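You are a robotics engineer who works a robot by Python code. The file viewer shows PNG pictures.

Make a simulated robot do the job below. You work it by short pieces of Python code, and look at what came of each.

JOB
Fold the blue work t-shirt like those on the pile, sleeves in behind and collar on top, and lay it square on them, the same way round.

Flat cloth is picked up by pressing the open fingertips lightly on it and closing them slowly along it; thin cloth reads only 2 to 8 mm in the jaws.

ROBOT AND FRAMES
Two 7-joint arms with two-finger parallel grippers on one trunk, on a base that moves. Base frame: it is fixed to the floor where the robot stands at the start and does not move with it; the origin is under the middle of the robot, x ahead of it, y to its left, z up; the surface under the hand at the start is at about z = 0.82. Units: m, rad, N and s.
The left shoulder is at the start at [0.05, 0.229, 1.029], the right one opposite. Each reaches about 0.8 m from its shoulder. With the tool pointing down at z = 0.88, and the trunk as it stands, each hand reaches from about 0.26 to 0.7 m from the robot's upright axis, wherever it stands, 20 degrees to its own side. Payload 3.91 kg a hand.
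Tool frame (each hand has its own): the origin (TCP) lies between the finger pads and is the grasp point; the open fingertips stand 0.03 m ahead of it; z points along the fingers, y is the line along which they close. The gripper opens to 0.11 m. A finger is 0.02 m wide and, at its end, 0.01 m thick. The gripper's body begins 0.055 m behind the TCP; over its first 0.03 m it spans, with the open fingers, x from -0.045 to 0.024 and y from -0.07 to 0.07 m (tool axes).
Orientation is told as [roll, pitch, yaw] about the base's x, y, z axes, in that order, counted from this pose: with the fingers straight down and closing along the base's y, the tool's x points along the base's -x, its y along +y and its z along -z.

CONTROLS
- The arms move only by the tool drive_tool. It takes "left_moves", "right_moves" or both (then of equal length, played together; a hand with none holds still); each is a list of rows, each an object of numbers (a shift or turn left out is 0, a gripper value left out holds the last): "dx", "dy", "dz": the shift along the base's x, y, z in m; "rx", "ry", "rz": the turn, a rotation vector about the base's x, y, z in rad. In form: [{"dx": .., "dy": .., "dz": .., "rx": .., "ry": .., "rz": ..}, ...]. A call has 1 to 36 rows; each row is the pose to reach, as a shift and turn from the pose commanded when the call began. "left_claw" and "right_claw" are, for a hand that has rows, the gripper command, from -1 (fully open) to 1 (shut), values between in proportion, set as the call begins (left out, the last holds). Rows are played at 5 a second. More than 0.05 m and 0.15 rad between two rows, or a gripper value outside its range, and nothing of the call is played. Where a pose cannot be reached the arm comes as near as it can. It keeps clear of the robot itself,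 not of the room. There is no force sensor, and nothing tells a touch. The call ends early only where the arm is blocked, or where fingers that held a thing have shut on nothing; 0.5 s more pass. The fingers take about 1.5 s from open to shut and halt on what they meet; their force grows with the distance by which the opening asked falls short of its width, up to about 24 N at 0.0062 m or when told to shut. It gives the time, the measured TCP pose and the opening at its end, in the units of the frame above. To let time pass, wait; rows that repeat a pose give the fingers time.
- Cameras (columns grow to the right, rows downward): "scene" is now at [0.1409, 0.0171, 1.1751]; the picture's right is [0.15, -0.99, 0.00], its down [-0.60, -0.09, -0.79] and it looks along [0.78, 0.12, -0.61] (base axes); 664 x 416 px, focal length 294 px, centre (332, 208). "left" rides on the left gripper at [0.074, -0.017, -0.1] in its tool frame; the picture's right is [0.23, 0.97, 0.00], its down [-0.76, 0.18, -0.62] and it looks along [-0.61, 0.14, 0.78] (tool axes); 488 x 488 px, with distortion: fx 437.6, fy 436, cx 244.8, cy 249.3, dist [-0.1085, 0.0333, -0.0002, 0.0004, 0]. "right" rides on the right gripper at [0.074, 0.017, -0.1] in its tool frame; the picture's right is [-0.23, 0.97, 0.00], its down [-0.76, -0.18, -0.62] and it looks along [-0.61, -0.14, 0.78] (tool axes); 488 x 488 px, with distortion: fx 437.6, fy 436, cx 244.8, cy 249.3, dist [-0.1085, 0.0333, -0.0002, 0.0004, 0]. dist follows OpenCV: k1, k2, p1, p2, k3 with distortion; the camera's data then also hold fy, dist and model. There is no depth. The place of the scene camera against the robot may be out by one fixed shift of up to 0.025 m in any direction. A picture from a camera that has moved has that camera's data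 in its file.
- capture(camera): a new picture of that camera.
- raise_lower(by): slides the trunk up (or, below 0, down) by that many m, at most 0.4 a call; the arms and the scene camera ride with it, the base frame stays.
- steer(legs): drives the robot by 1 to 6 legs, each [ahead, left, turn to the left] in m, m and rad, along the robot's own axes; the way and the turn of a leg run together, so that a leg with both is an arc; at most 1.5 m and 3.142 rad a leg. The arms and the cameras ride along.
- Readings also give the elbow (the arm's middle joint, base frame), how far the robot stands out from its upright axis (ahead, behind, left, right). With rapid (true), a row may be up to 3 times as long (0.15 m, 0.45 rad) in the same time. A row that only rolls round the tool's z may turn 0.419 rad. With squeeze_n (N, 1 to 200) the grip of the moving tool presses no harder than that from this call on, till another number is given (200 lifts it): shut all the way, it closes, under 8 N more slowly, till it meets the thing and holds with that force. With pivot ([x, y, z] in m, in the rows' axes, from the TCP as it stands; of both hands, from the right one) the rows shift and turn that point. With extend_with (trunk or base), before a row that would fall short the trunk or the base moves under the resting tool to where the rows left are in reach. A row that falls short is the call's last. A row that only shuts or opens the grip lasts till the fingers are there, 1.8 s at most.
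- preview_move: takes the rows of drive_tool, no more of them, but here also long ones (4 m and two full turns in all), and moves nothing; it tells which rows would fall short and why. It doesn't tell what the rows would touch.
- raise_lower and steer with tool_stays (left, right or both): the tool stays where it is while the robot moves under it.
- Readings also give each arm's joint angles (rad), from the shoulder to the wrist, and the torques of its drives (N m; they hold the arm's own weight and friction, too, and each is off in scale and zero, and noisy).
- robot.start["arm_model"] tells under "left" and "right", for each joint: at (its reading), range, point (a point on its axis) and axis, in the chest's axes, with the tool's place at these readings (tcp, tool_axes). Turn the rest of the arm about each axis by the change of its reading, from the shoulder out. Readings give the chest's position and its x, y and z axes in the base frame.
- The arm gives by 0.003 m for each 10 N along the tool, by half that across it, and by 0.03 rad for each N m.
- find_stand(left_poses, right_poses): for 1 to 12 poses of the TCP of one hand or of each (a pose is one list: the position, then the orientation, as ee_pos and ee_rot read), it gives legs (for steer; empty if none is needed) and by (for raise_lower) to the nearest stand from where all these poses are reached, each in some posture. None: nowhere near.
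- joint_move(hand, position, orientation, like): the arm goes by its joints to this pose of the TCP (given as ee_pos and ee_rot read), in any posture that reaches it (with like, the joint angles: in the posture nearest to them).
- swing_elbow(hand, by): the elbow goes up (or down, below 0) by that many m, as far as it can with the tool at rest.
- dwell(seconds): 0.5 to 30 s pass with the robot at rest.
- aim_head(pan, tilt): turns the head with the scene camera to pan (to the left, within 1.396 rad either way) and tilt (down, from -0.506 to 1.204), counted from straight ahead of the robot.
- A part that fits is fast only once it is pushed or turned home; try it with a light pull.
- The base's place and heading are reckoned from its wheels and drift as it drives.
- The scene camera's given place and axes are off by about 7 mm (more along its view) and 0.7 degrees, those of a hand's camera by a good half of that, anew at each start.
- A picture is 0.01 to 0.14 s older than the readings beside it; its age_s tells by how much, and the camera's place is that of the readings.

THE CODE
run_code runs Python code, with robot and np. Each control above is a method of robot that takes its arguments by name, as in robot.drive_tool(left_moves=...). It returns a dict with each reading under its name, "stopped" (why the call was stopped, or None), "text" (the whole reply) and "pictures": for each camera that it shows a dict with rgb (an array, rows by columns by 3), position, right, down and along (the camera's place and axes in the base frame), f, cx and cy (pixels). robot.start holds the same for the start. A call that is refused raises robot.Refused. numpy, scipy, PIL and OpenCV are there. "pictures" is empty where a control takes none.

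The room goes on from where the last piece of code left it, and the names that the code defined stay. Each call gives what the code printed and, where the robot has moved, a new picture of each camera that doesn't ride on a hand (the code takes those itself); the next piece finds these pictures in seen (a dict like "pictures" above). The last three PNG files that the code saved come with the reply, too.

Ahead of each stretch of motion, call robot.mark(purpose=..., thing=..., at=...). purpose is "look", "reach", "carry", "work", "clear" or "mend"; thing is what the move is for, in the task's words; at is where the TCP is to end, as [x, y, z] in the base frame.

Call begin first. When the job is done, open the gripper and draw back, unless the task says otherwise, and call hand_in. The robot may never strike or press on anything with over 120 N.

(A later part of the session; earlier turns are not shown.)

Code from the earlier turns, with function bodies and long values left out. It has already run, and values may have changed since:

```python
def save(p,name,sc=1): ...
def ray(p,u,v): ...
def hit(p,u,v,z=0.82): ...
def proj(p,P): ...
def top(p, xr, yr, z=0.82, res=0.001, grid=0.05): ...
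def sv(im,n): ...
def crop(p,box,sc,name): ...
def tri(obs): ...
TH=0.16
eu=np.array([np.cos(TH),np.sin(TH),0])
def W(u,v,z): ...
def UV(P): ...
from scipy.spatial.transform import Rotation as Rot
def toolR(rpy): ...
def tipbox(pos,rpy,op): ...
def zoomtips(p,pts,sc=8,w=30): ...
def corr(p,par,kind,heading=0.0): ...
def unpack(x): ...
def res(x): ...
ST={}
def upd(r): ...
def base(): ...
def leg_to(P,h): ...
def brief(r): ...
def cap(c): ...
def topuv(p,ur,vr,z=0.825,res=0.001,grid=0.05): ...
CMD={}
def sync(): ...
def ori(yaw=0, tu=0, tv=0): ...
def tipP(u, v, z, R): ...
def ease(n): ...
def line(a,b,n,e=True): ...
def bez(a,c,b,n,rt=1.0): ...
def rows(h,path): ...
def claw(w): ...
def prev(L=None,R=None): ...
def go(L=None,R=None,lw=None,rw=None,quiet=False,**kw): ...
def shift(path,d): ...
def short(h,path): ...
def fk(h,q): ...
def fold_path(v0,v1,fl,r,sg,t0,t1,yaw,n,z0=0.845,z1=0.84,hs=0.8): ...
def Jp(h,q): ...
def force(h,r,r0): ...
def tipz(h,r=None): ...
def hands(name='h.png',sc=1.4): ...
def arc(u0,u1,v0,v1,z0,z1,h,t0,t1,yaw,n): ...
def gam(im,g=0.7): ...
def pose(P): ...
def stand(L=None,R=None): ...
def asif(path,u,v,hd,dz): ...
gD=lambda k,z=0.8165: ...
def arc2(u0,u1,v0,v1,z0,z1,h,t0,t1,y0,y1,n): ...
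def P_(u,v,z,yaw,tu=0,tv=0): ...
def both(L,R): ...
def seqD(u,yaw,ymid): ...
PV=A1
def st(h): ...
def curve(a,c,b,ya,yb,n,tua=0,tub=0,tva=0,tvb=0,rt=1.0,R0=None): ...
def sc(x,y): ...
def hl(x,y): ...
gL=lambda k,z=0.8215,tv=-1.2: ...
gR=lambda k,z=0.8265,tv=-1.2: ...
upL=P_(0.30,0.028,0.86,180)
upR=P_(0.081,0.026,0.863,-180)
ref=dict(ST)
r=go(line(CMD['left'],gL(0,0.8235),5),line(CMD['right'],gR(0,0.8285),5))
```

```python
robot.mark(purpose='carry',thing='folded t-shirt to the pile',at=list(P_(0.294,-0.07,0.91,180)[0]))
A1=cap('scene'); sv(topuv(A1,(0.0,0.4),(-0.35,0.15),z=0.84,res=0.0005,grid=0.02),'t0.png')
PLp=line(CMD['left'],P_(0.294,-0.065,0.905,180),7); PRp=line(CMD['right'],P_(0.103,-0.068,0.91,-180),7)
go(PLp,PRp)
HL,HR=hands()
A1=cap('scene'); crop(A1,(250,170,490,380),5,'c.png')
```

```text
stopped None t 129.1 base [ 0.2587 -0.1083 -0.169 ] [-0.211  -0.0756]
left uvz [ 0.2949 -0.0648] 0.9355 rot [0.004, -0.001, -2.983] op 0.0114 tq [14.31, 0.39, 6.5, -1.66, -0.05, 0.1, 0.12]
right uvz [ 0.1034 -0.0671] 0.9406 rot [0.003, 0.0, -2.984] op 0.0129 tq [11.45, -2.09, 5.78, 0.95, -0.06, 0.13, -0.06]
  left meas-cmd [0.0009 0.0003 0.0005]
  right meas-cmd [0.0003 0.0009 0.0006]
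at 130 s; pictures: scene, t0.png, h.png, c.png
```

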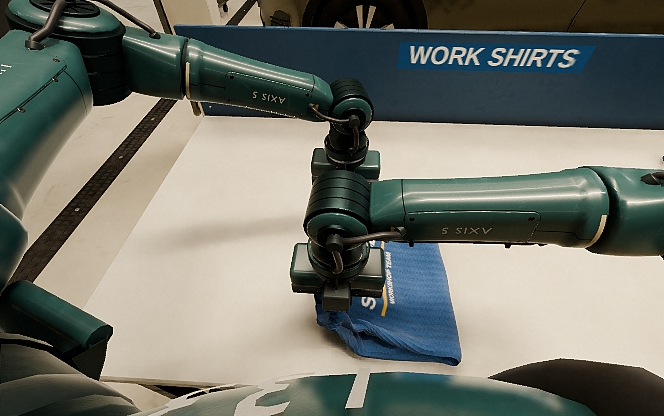

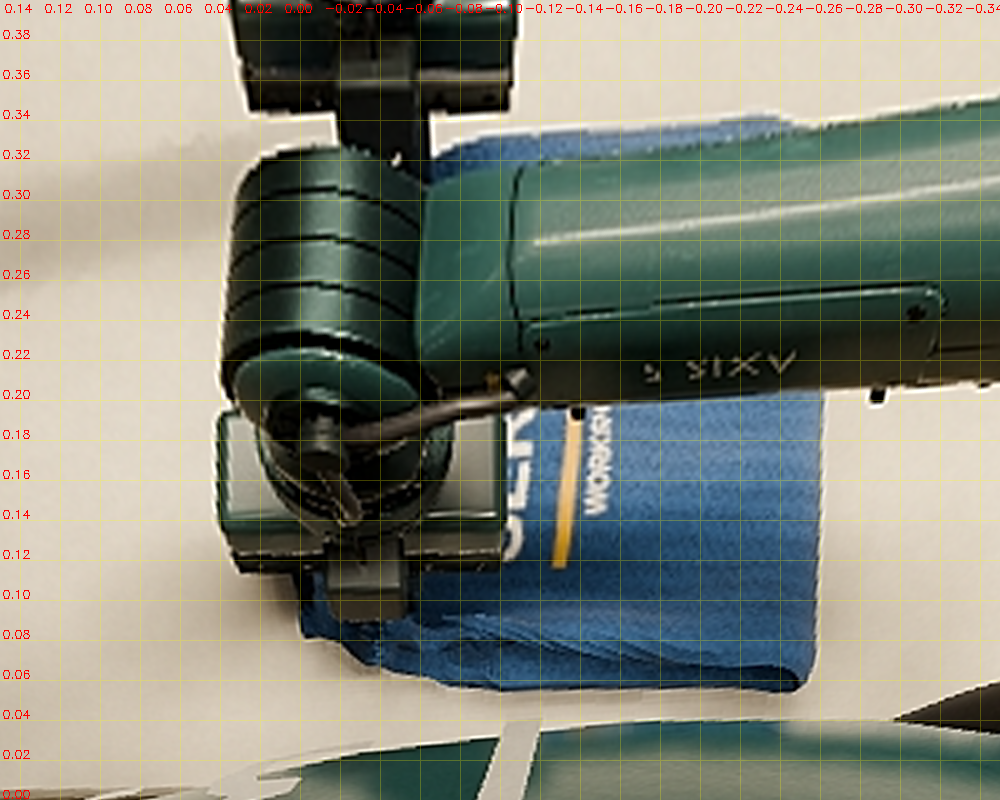

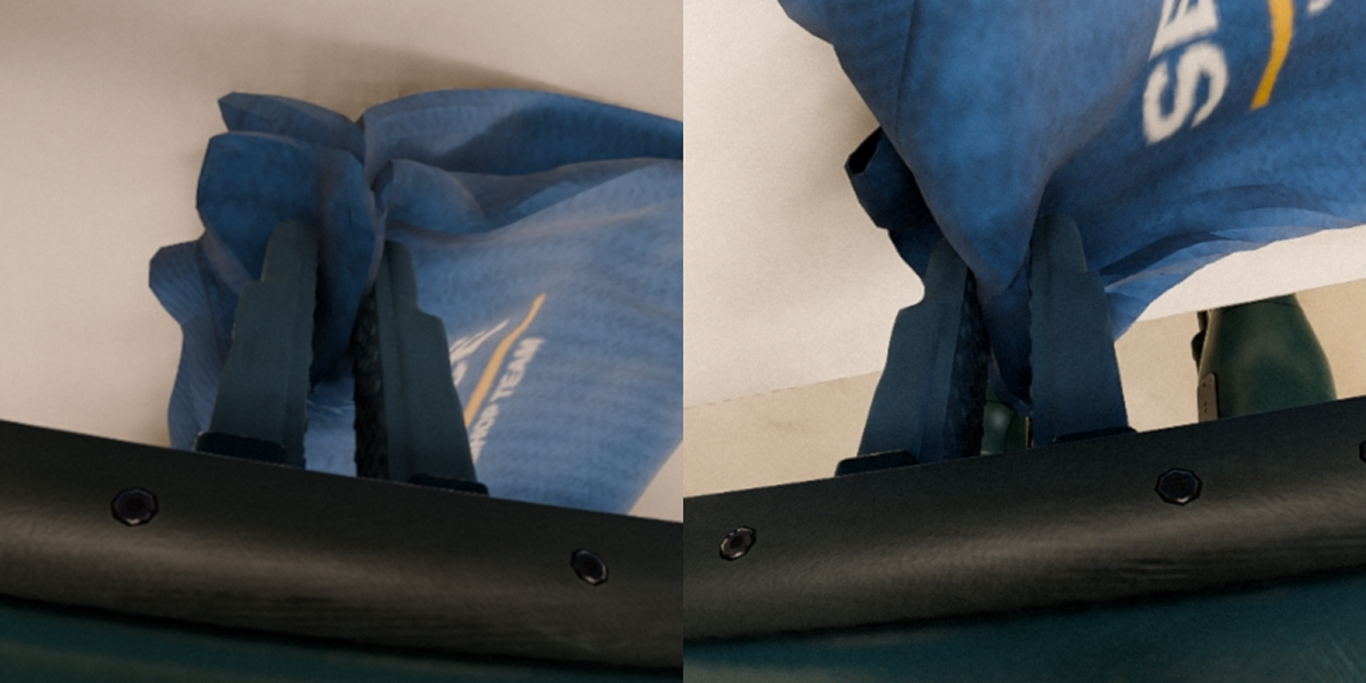

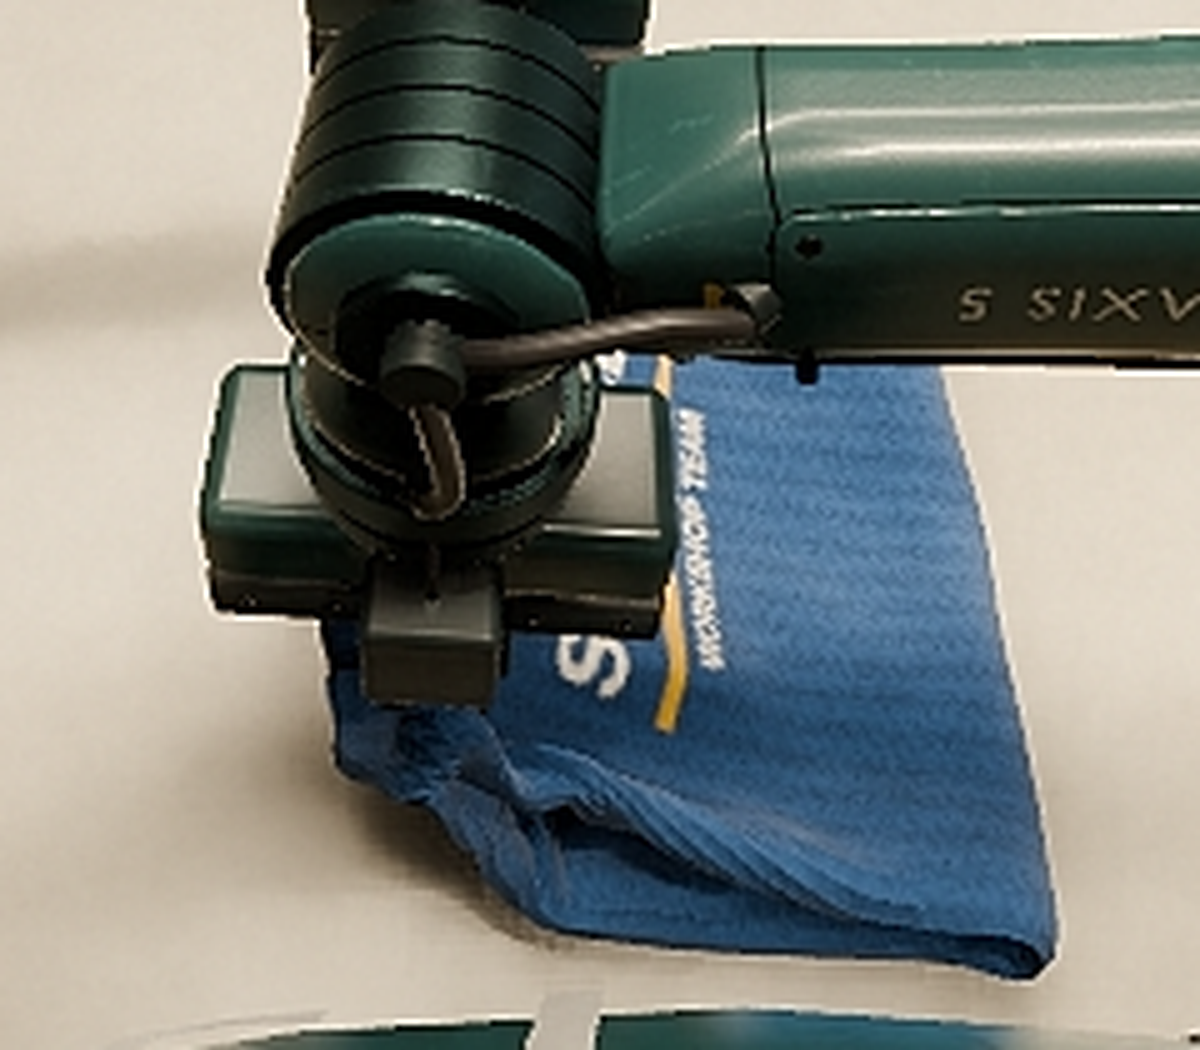

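```python
SEP=0.191
def pair(u,v,z,ang,tilt=0,dz=0.005):
    # ang: direction (deg from +u) from the right hand to the left one; tilt: fingers lean away from the collar side
    d=np.array([np.cos(np.radians(ang)),np.sin(np.radians(ang))])*SEP/2
    R=Rot.from_euler('z',TH+np.radians(ang))*Rot.from_euler('x',-np.radians(tilt))*Rot.from_euler('z',np.pi)
    return (tipP(u+d[0],v+d[1],z,R),R),(tipP(u-d[0],v-d[1],z+dz,R),R)
a,b=pair(0.585,-1.083,1.10,83.3,55); print(UV(a[0]),UV(b[0]),a[1].apply([0,0,-1])@eu)
def lay(uf,vf):
    S=[pair(uf,vf,1.13,83.3,55),pair(uf,vf,1.085,83.3,55),pair(uf-0.1,vf+0.012,0.99,83.3,28),pair(uf-0.2,vf+0.024,0.885,83.3,0)]
    return [x[0] for x in S],[x[1] for x in S]
for uf in (0.585,0.56,0.54): print(uf,stand(*lay(uf,-1.083)))
Lq,Rq=lay(0.585,-1.083)
c=pair(0.26,-0.97,1.14,83,0)
for u0,v0,hd in ((-0.16,-0.89,-12),(-0.16,-0.87,-15),(-0.15,-0.90,-6),(-0.17,-0.86,-19)):
    print(u0,v0,hd,[x[:140] for x in both(asif([c[0]]+Lq,u0,v0,hd,0),asif([c[1]]+Rq,u0,v0,hd,0)).split('\n')])
```

```text
[ 0.5717 -0.9853] [ 0.5495 -1.175 ] 0.8135577678972767
0.585 None
0.56 (array([-0.169, -0.882]), -19, 0.0)
0.54 (array([-0.169, -0.882]), -19, 0.0)
-0.16 -0.89 -12 ['every row is in reach']
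-0.16 -0.87 -15 ['every row is in reach']
-0.15 -0.9 -6 ['every row is in reach']
-0.17 -0.86 -19 ['every row is in reach']
at 130 s; pictures: scene
```

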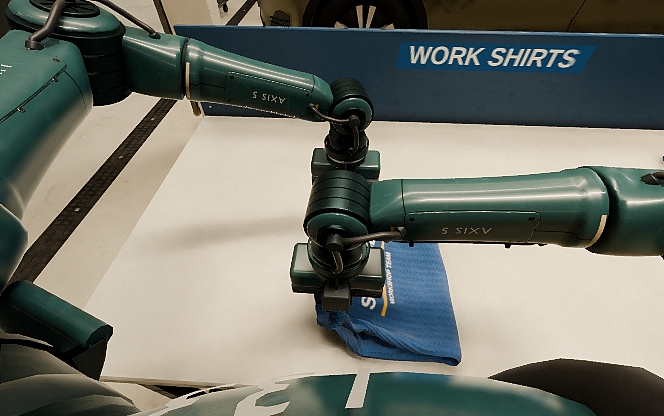

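```python
S=[]
a0=np.array([0.1985,-0.0665,0.905]); a1=np.array([0.2,-0.16,0.99]); a2=np.array([0.205,-0.195,1.07])
for t in np.linspace(0,1,11)[1:]**1.15:
    p=(1-t)**2*a0+2*t*(1-t)*a1+t*t*a2; S.append(pair(*p,0.9*(1-t)))
a3=np.array([0.22,-0.22,1.15])
for t in (lambda x:x*x*(3-2*x)*0.7+0.3*x)(np.arange(1,19)/18):
    k=1-(1-t)**2.5; p=a2+(a3-a2)*k; S.append(pair(*p,83.3*t))
PLp=[x[0] for x in S]; PRp=[x[1] for x in S]
t=both(PLp,PRp); print(t)
if t.startswith('every'):
    robot.mark(purpose='carry',thing='folded t-shirt to the pile',at=list(PLp[-1][0]))
    go(PLp,PRp)
    HL,HR=hands(); A1=cap('scene'); save(A1,'s1.png',2)
```

```text
every row is in reach
stopped None t 135.7 base [ 0.2587 -0.1083 -0.169 ] [-0.211  -0.0756]
left uvz [ 0.2322 -0.1245] 1.1793 rot [0.0, 0.003, -1.531] op 0.0103 tq [13.22, 0.81, 6.53, -4.72, 0.1, 0.32, 0.16]
right uvz [ 0.21   -0.3143] 1.1844 rot [0.0, -0.002, -1.531] op 0.0118 tq [14.97, -0.16, 5.75, -1.26, 0.0, -0.01, -0.2]
  left meas-cmd [ 0.001   0.0008 -0.0007]
  right meas-cmd [ 0.001   0.0008 -0.0006]
at 137 s; pictures: scene, h.png, s1.png
```

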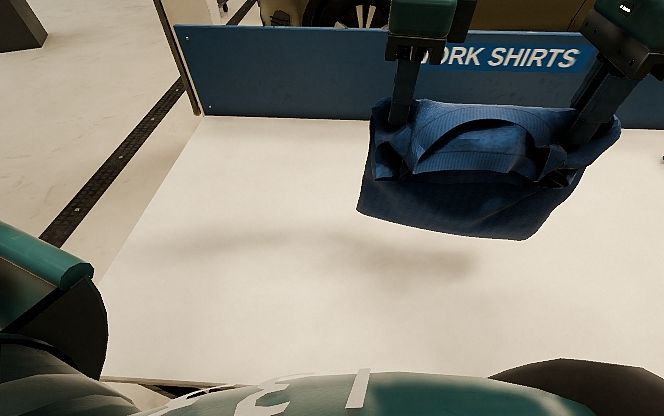

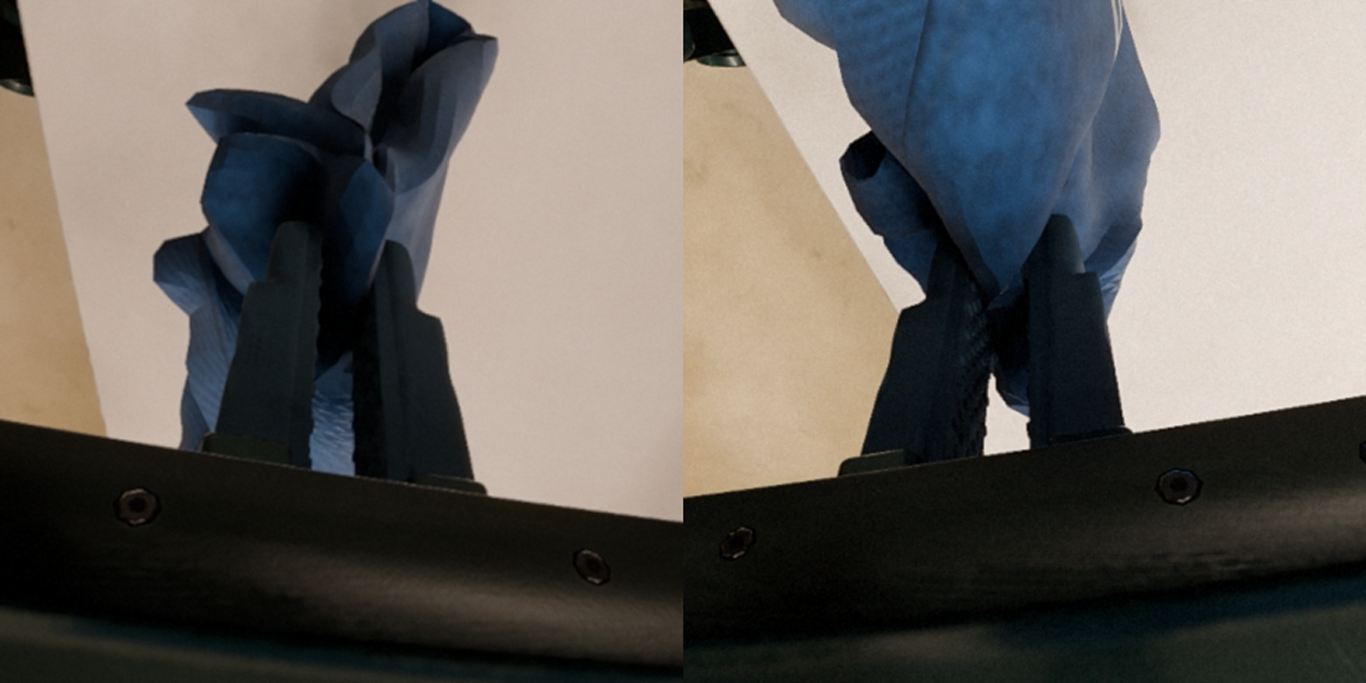

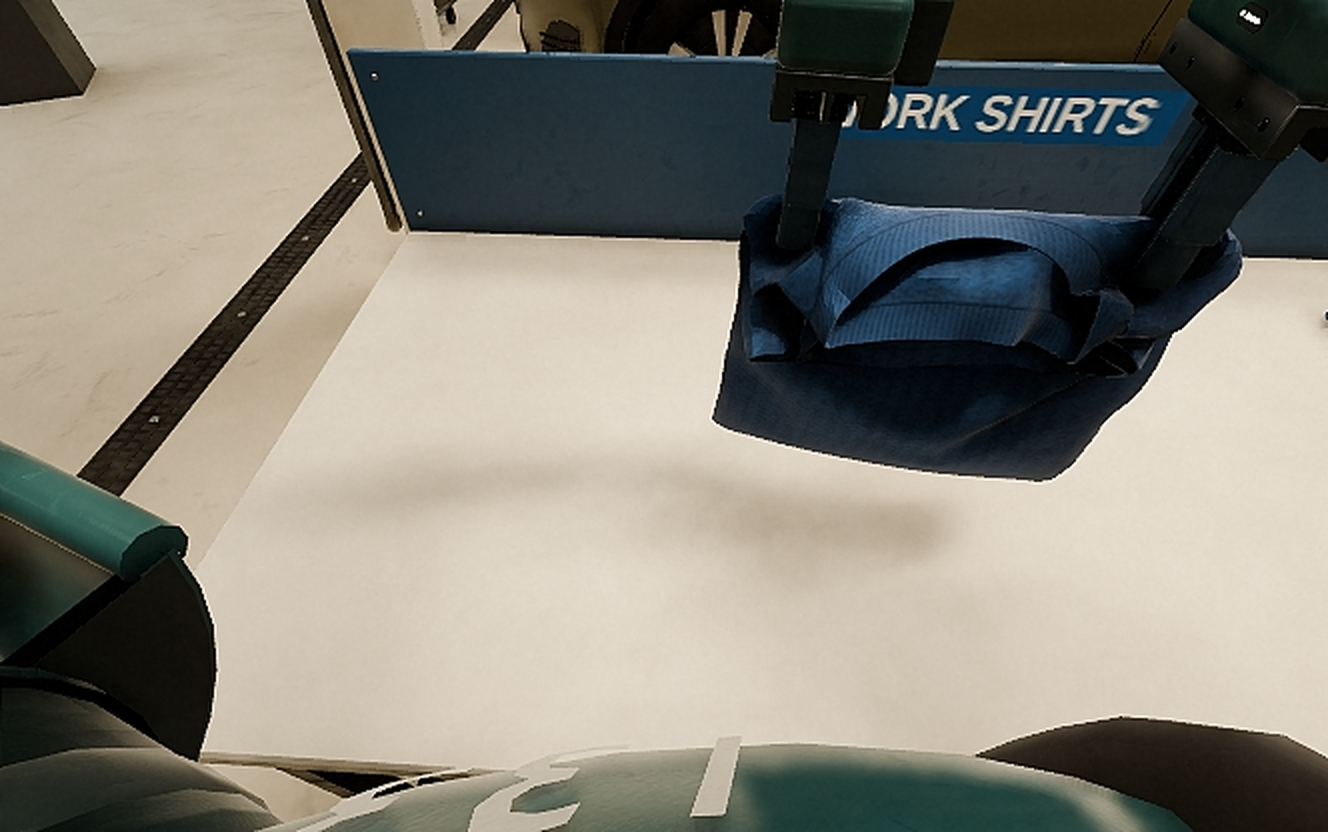

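```python
def hitplane(p,px,py,P0,n):
    d=ray(p,px,py);o_=np.array(p['position']);return o_+d*((P0-o_)@n)/(d@n)
ax=Rot.from_euler('z',TH+np.radians(-6.7)).apply([1,0,0])
for off in (0,0.02):
    print(off,[np.r_[UV(X),X[2]] for X in (hitplane(A1,x,y,W(0.22,-0.22,1)+off*ax,ax) for x,y in ((357,210),(523,239)))])
X=[hitplane(A1,x,y,W(0.22,-0.22,1),ax)[2] for x,y in ((357,210),(523,239))]
if min(X)>0.905:
    robot.mark(purpose='carry',thing='folded t-shirt to the pile',at=list(W(0.27,-0.91,1.18)))
    upd(robot.aim_head(pan=0.05,tilt=0.72))
    brief(robot.steer(legs=[leg_to(W(-0.168,-0.862,0),base()[2])])); sync()
    A1=cap('scene'); save(A1,'s1.png',2); HL,HR=hands()
```

```text
0 [array([ 0.2354, -0.0887,  0.9839]), array([ 0.2054, -0.3444,  0.9712])]
0.02 [array([ 0.2554, -0.0899,  0.9613]), array([ 0.2235, -0.3618,  0.9478])]
stopped None t 144.9 base [ 0.4393 -0.8835 -0.146 ] [-0.1563 -0.8697]
left uvz [ 0.287  -0.9065] 1.1794 rot [0.0, 0.003, -1.51] op 0.0103 tq [13.45, 1.08, 6.51, -3.9, 0.01, 0.17, 0.19]
right uvz [ 0.2684 -1.0967] 1.1852 rot [0.0, -0.002, -1.506] op 0.0118 tq [14.97, -0.53, 5.95, -1.17, -0.1, 0.09, -0.15]
at 146 s; pictures: scene, s1.png, h.png
```

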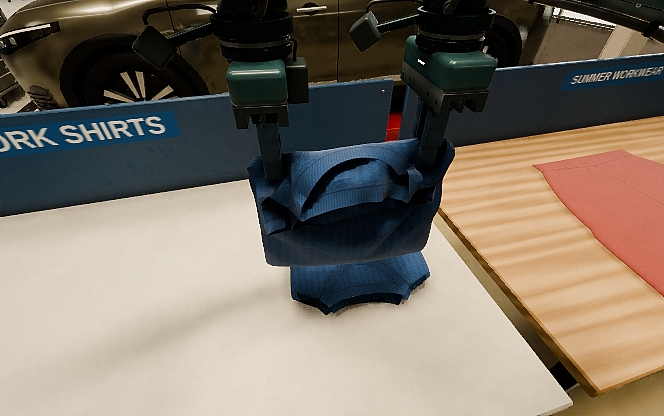

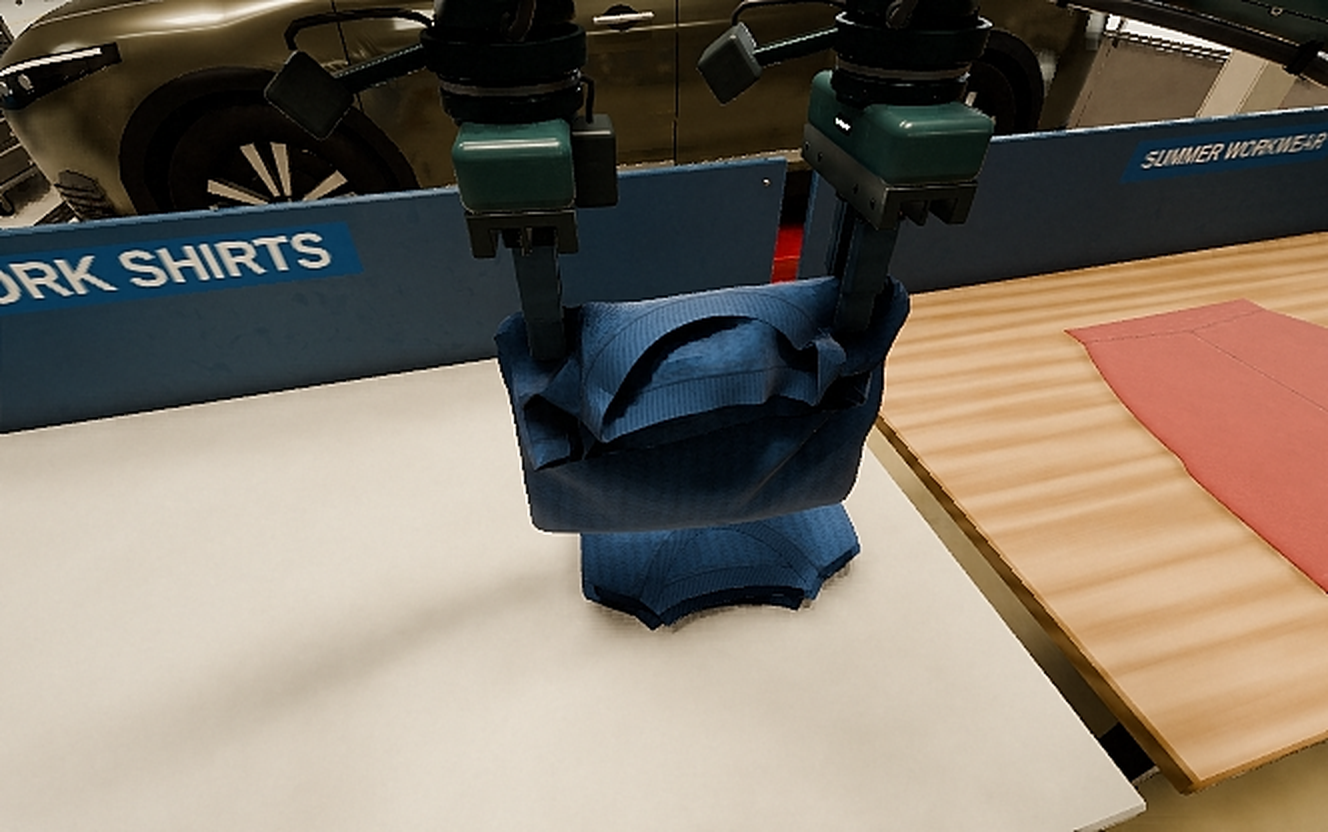

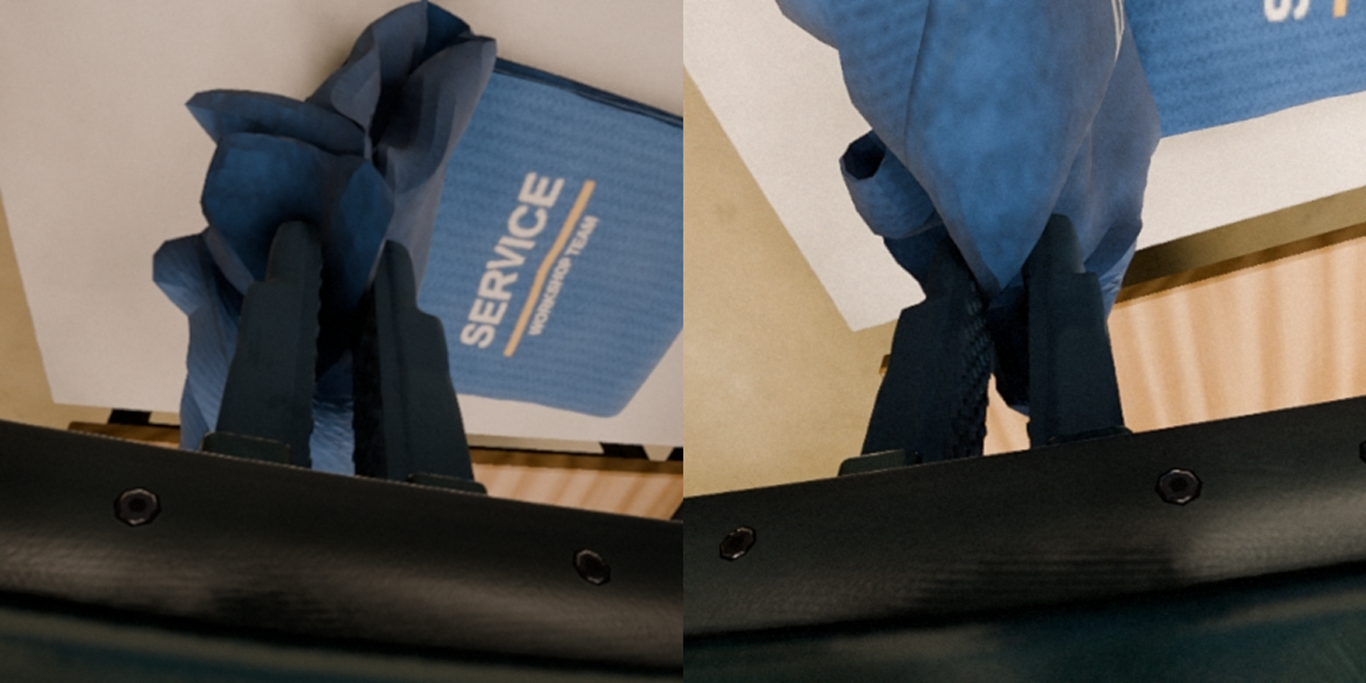

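```python
Q0,QL,QR=A1,HL,HR
sv(np.hstack([topuv(p,(0.18,0.7),(-1.3,-0.85),z=0.868,res=0.0007) for p in (Q0,QL)]),'t0.png')
sv(np.hstack([topuv(p,(0.18,0.7),(-1.3,-0.85),z=0.868,res=0.0007) for p in (QR,PV)]),'t1.png')
```

```text
at 146 s; pictures: t0.png, t1.png
```

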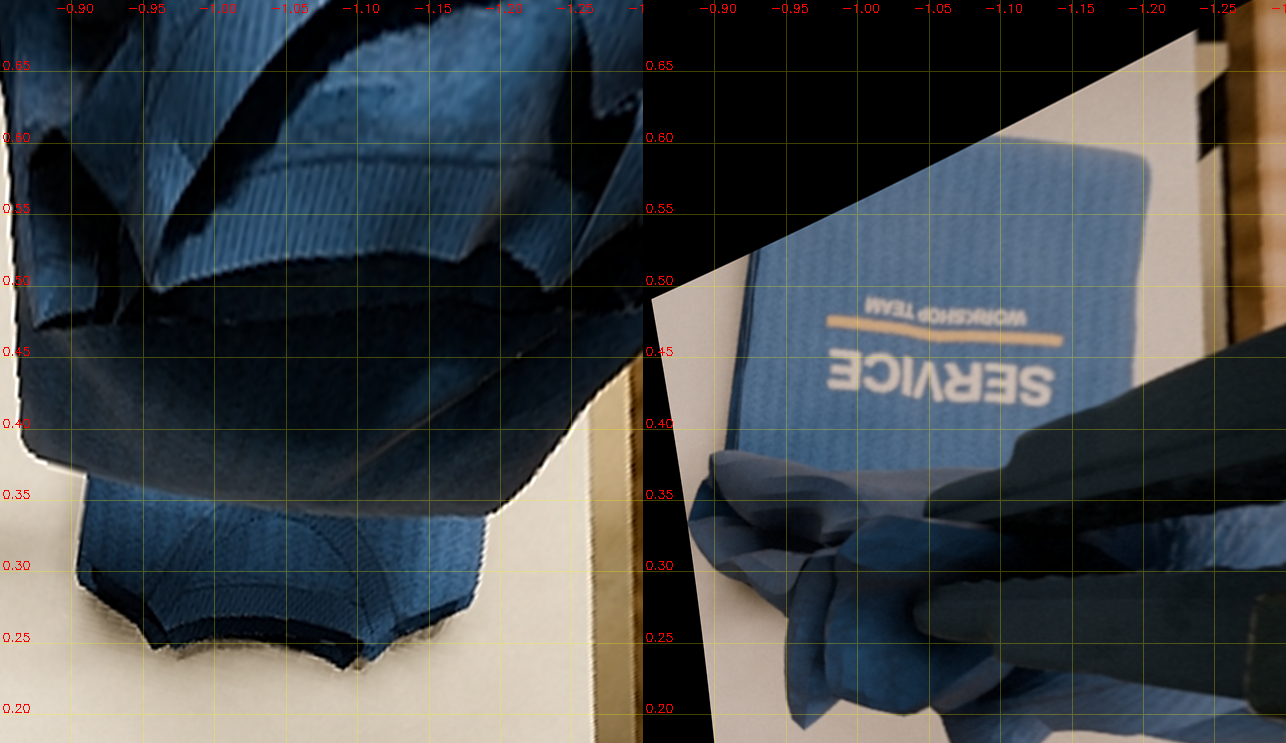

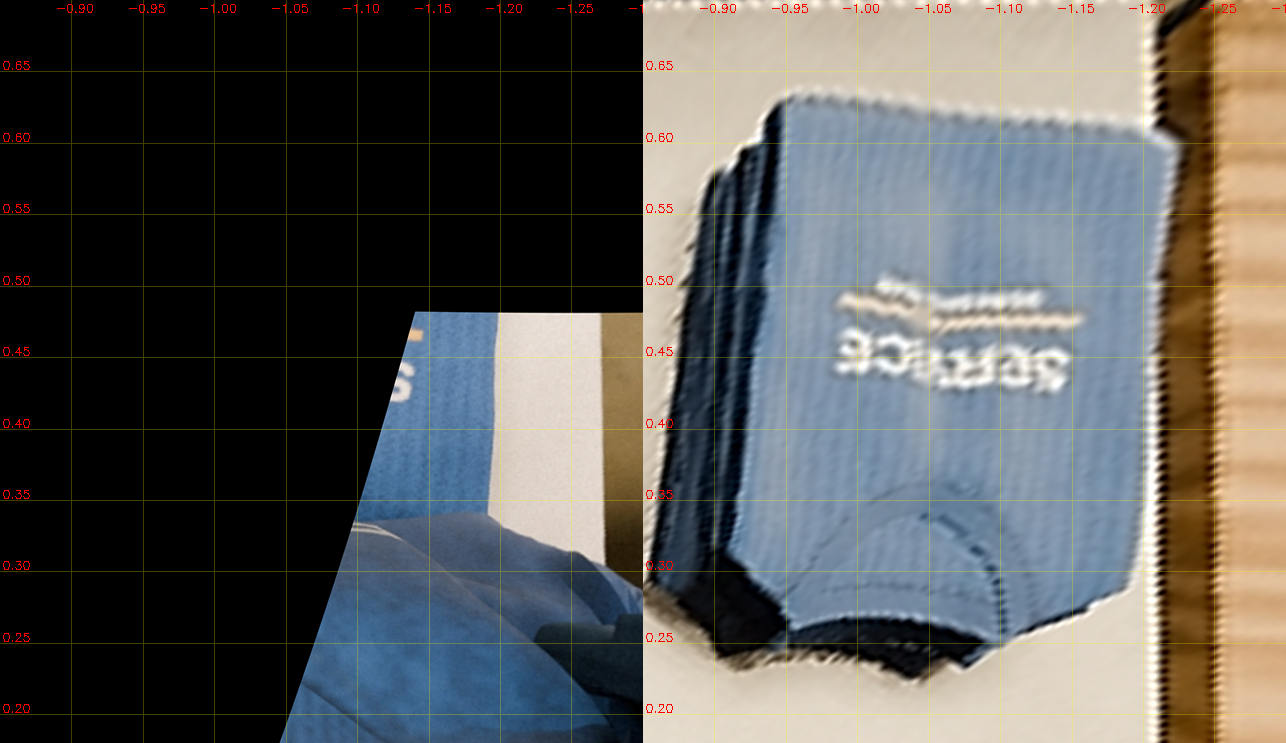

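```python
ANG=85.0
def vline(u): return -1.047+(u-0.293)*(-0.0875)
m0=(st('left')+st('right'))/2; d0=st('left')-st('right'); ang0=np.degrees(np.arctan2(d0[1],d0[0])); print(m0,ang0,np.hypot(*d0[:2]))
S=[]; A=np.array([m0[0],m0[1],m0[2]-0.0025]); B=np.array([0.575,vline(0.575),1.108])
x=np.arange(1,21)/20
for t in x*x*(3-2*x):
    p=A+(B-A)*t+np.array([0,0,0.01*np.sin(np.pi*t)]); S.append(pair(*p,ang0+(ANG-ang0)*t,50*t))
PLp=[x[0] for x in S]; PRp=[x[1] for x in S]
t=both(PLp,PRp); print(t)
if t.startswith('every'):
    robot.mark(purpose='carry',thing='folded t-shirt onto the pile',at=list(PLp[-1][0]))
    go(PLp,PRp)
    HL,HR=hands(); A1=cap('scene'); crop(A1,(230,100,510,340),5,'c.png')
    sv(topuv(A1,(0.18,0.8),(-1.35,-0.8),z=0.865,res=0.0007),'t0.png')
```

```text
[ 0.2777 -1.0016  1.1523] 84.40340149592379 0.19122092877490673
every row is in reach
stopped None t 151.0 base [ 0.4393 -0.8836 -0.146 ] [-0.1563 -0.8698]
left uvz [ 0.5601 -0.9736] 1.1278 rot [0.876, 0.0, -1.499] op 0.0095 tq [18.8, 1.92, 5.62, -4.04, -0.74, -0.1, 0.05]
right uvz [ 0.5426 -1.1649] 1.1326 rot [0.873, -0.002, -1.496] op 0.0108 tq [19.3, 0.03, 4.67, -0.37, -0.4, -0.71, -0.09]
  left meas-cmd [-0.0004  0.0009  0.0005]
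  right meas-cmd [-0.0011 -0.0003  0.0003]
at 153 s; pictures: scene, h.png, c.png, t0.png
```

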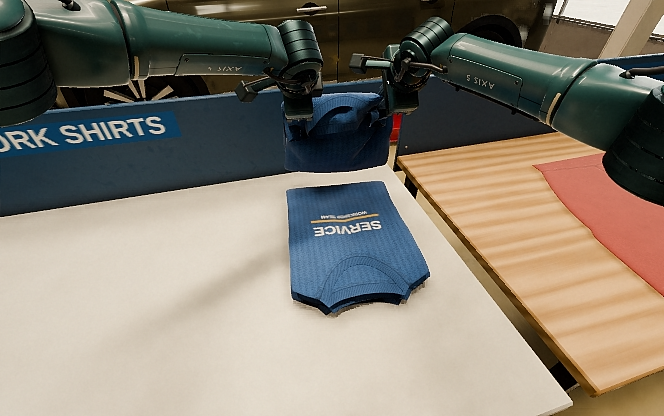

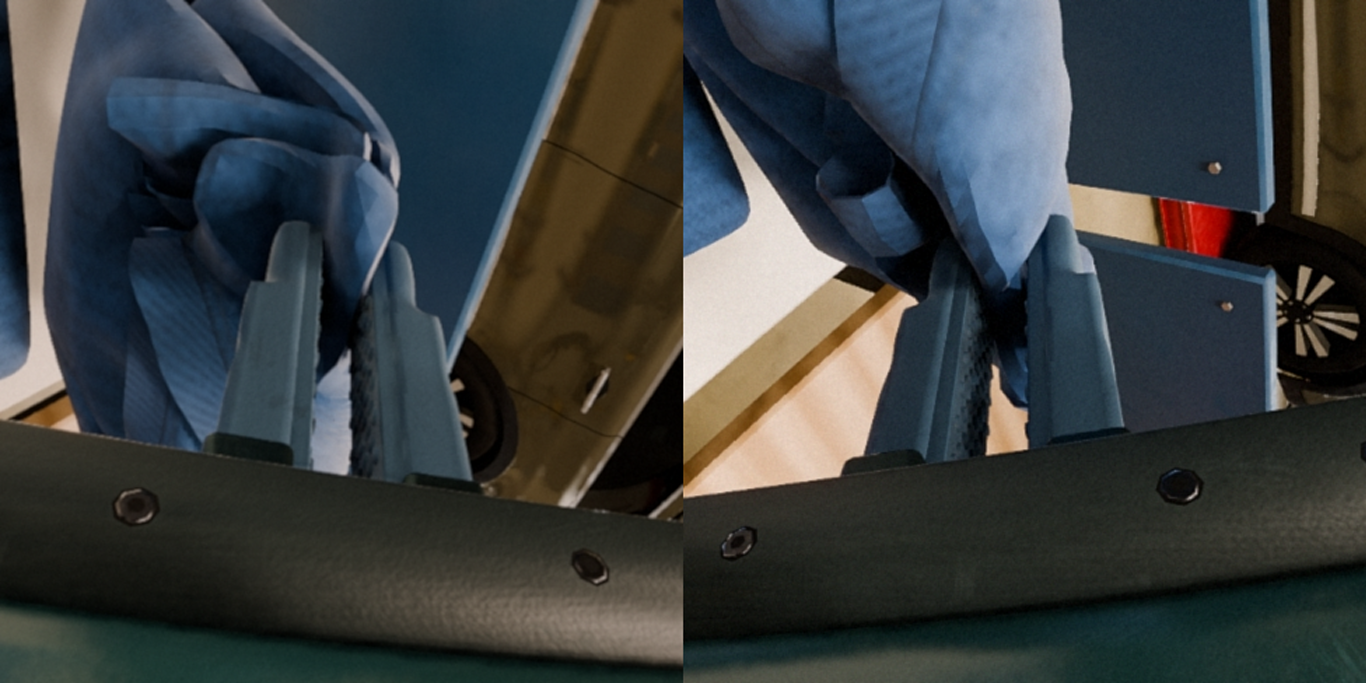

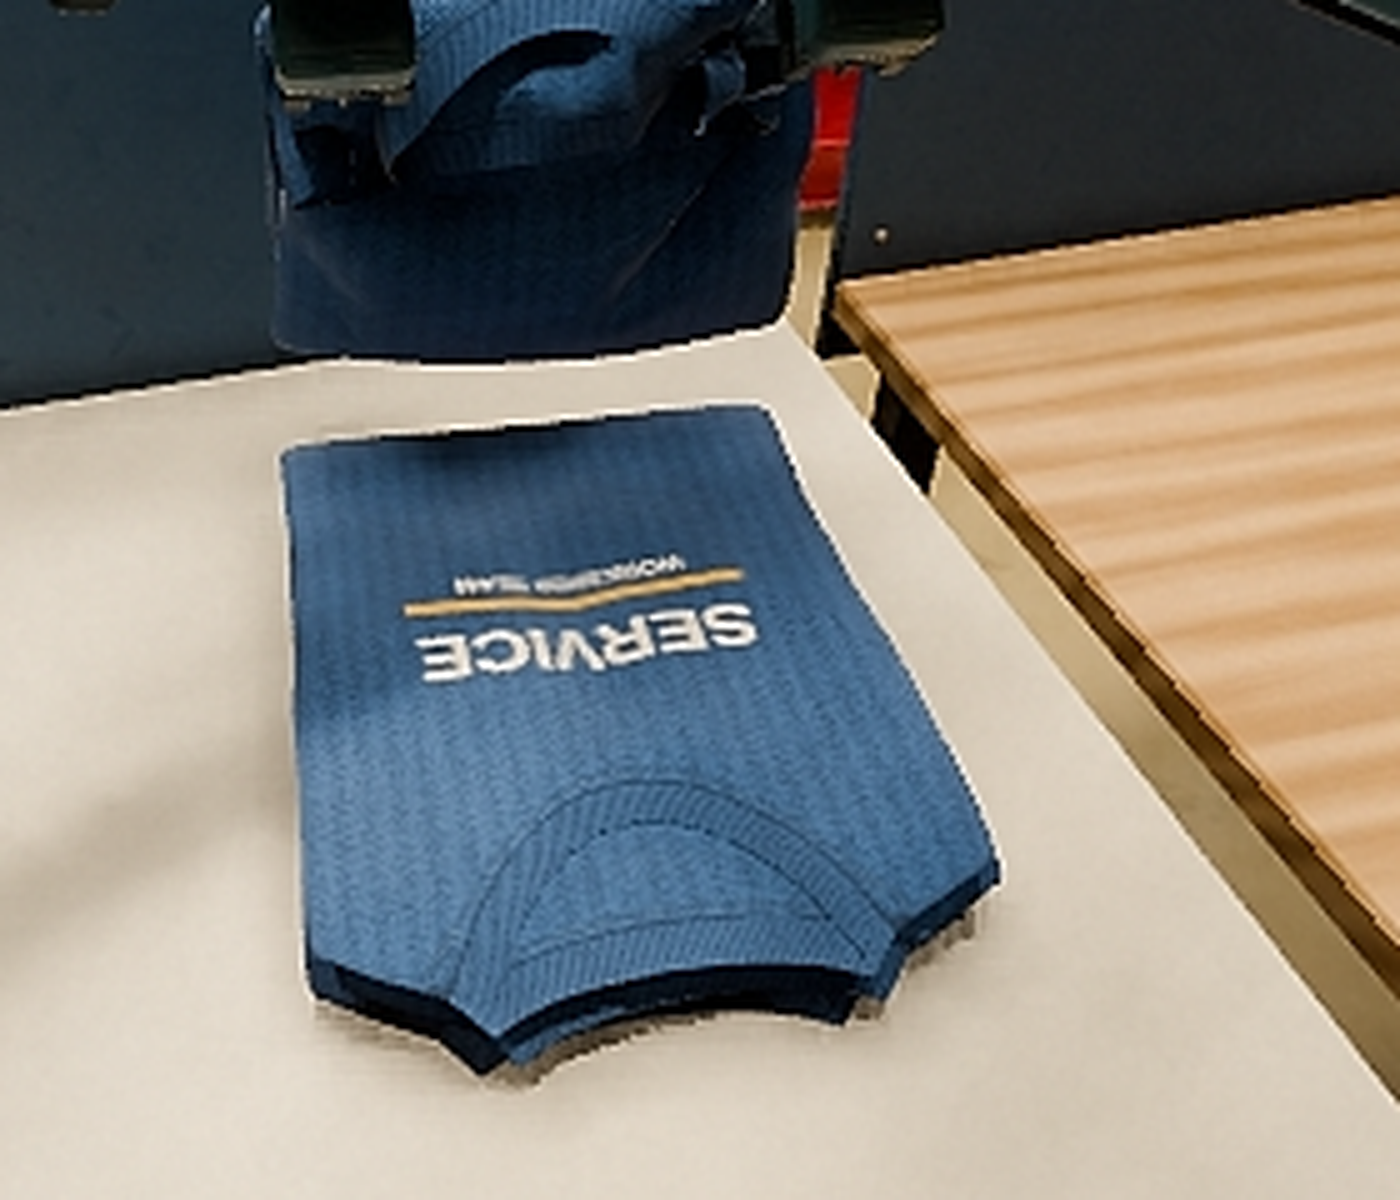

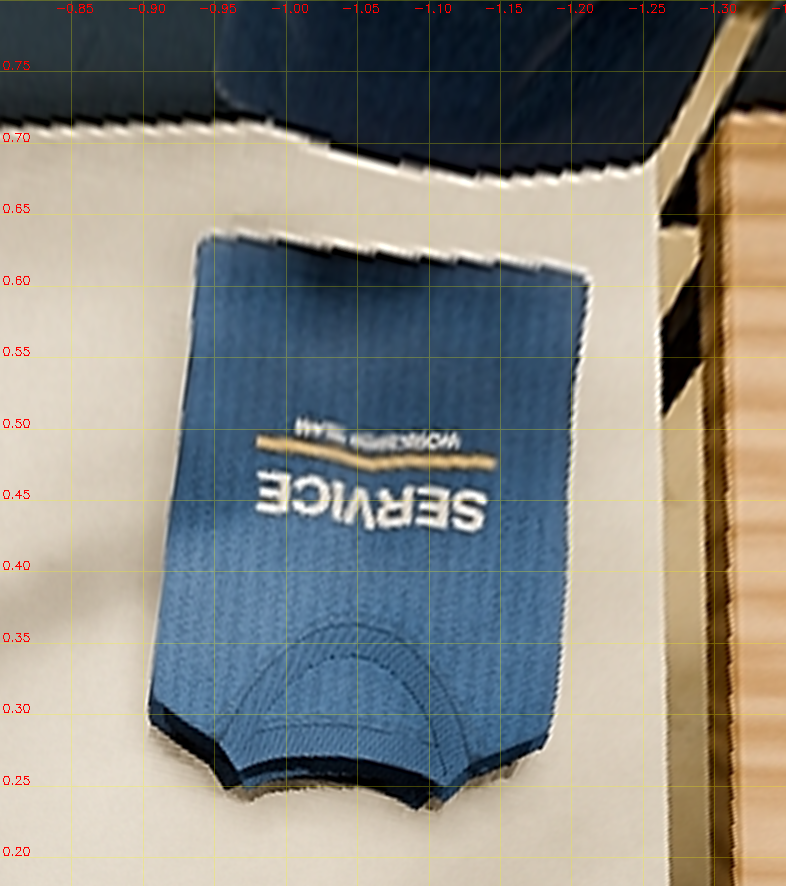

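```python
from scipy.interpolate import PchipInterpolator
ZP=0.868
K=np.array([[0.575,1.108,50],[0.563,ZP+0.195,48],[0.508,ZP+0.148,35],[0.457,ZP+0.108,20],[0.410,ZP+0.075,6],[0.386,ZP+0.06,-3]])
sK=np.r_[0,np.cumsum(np.hypot(*np.diff(K[:,:2],axis=0).T))]; f=PchipInterpolator(sK/sK[-1],K)
S=[pair(u,vline(u),z,ANG,tl_) for u,z,tl_ in f(ease(24))]
PLp=[x[0] for x in S]; PRp=[x[1] for x in S]
t=both(PLp,PRp); print(t)
if t.startswith('every'):
    robot.mark(purpose='carry',thing='lay the folded t-shirt on the pile',at=list(PLp[-1][0]))
    go(PLp,PRp)
    HL,HR=hands(); A1=cap('scene'); crop(A1,(230,120,510,340),5,'c.png')
    sv(np.hstack([topuv(p,(0.18,0.7),(-1.3,-0.85),z=0.885,res=0.0007) for p in (A1,HL)]),'t0.png')
```

```text
every row is in reach
stopped None t 162.0 base [ 0.4393 -0.8836 -0.146 ] [-0.1563 -0.8698]
left uvz [ 0.3962 -0.9595] 0.9579 rot [-0.051, -0.004, -1.497] op 0.0082 tq [16.73, 0.47, 5.4, -2.6, 0.12, 0.15, 0.09]
right uvz [ 0.3791 -1.1498] 0.964 rot [-0.053, 0.0, -1.496] op 0.0103 tq [17.14, -0.46, 4.35, 0.42, -0.01, 0.23, -0.05]
  left meas-cmd [ 0.0002  0.0007 -0.0001]
  right meas-cmd [-0.0003  0.0006  0.001 ]
at 164 s; pictures: scene, h.png, c.png, t0.png
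```

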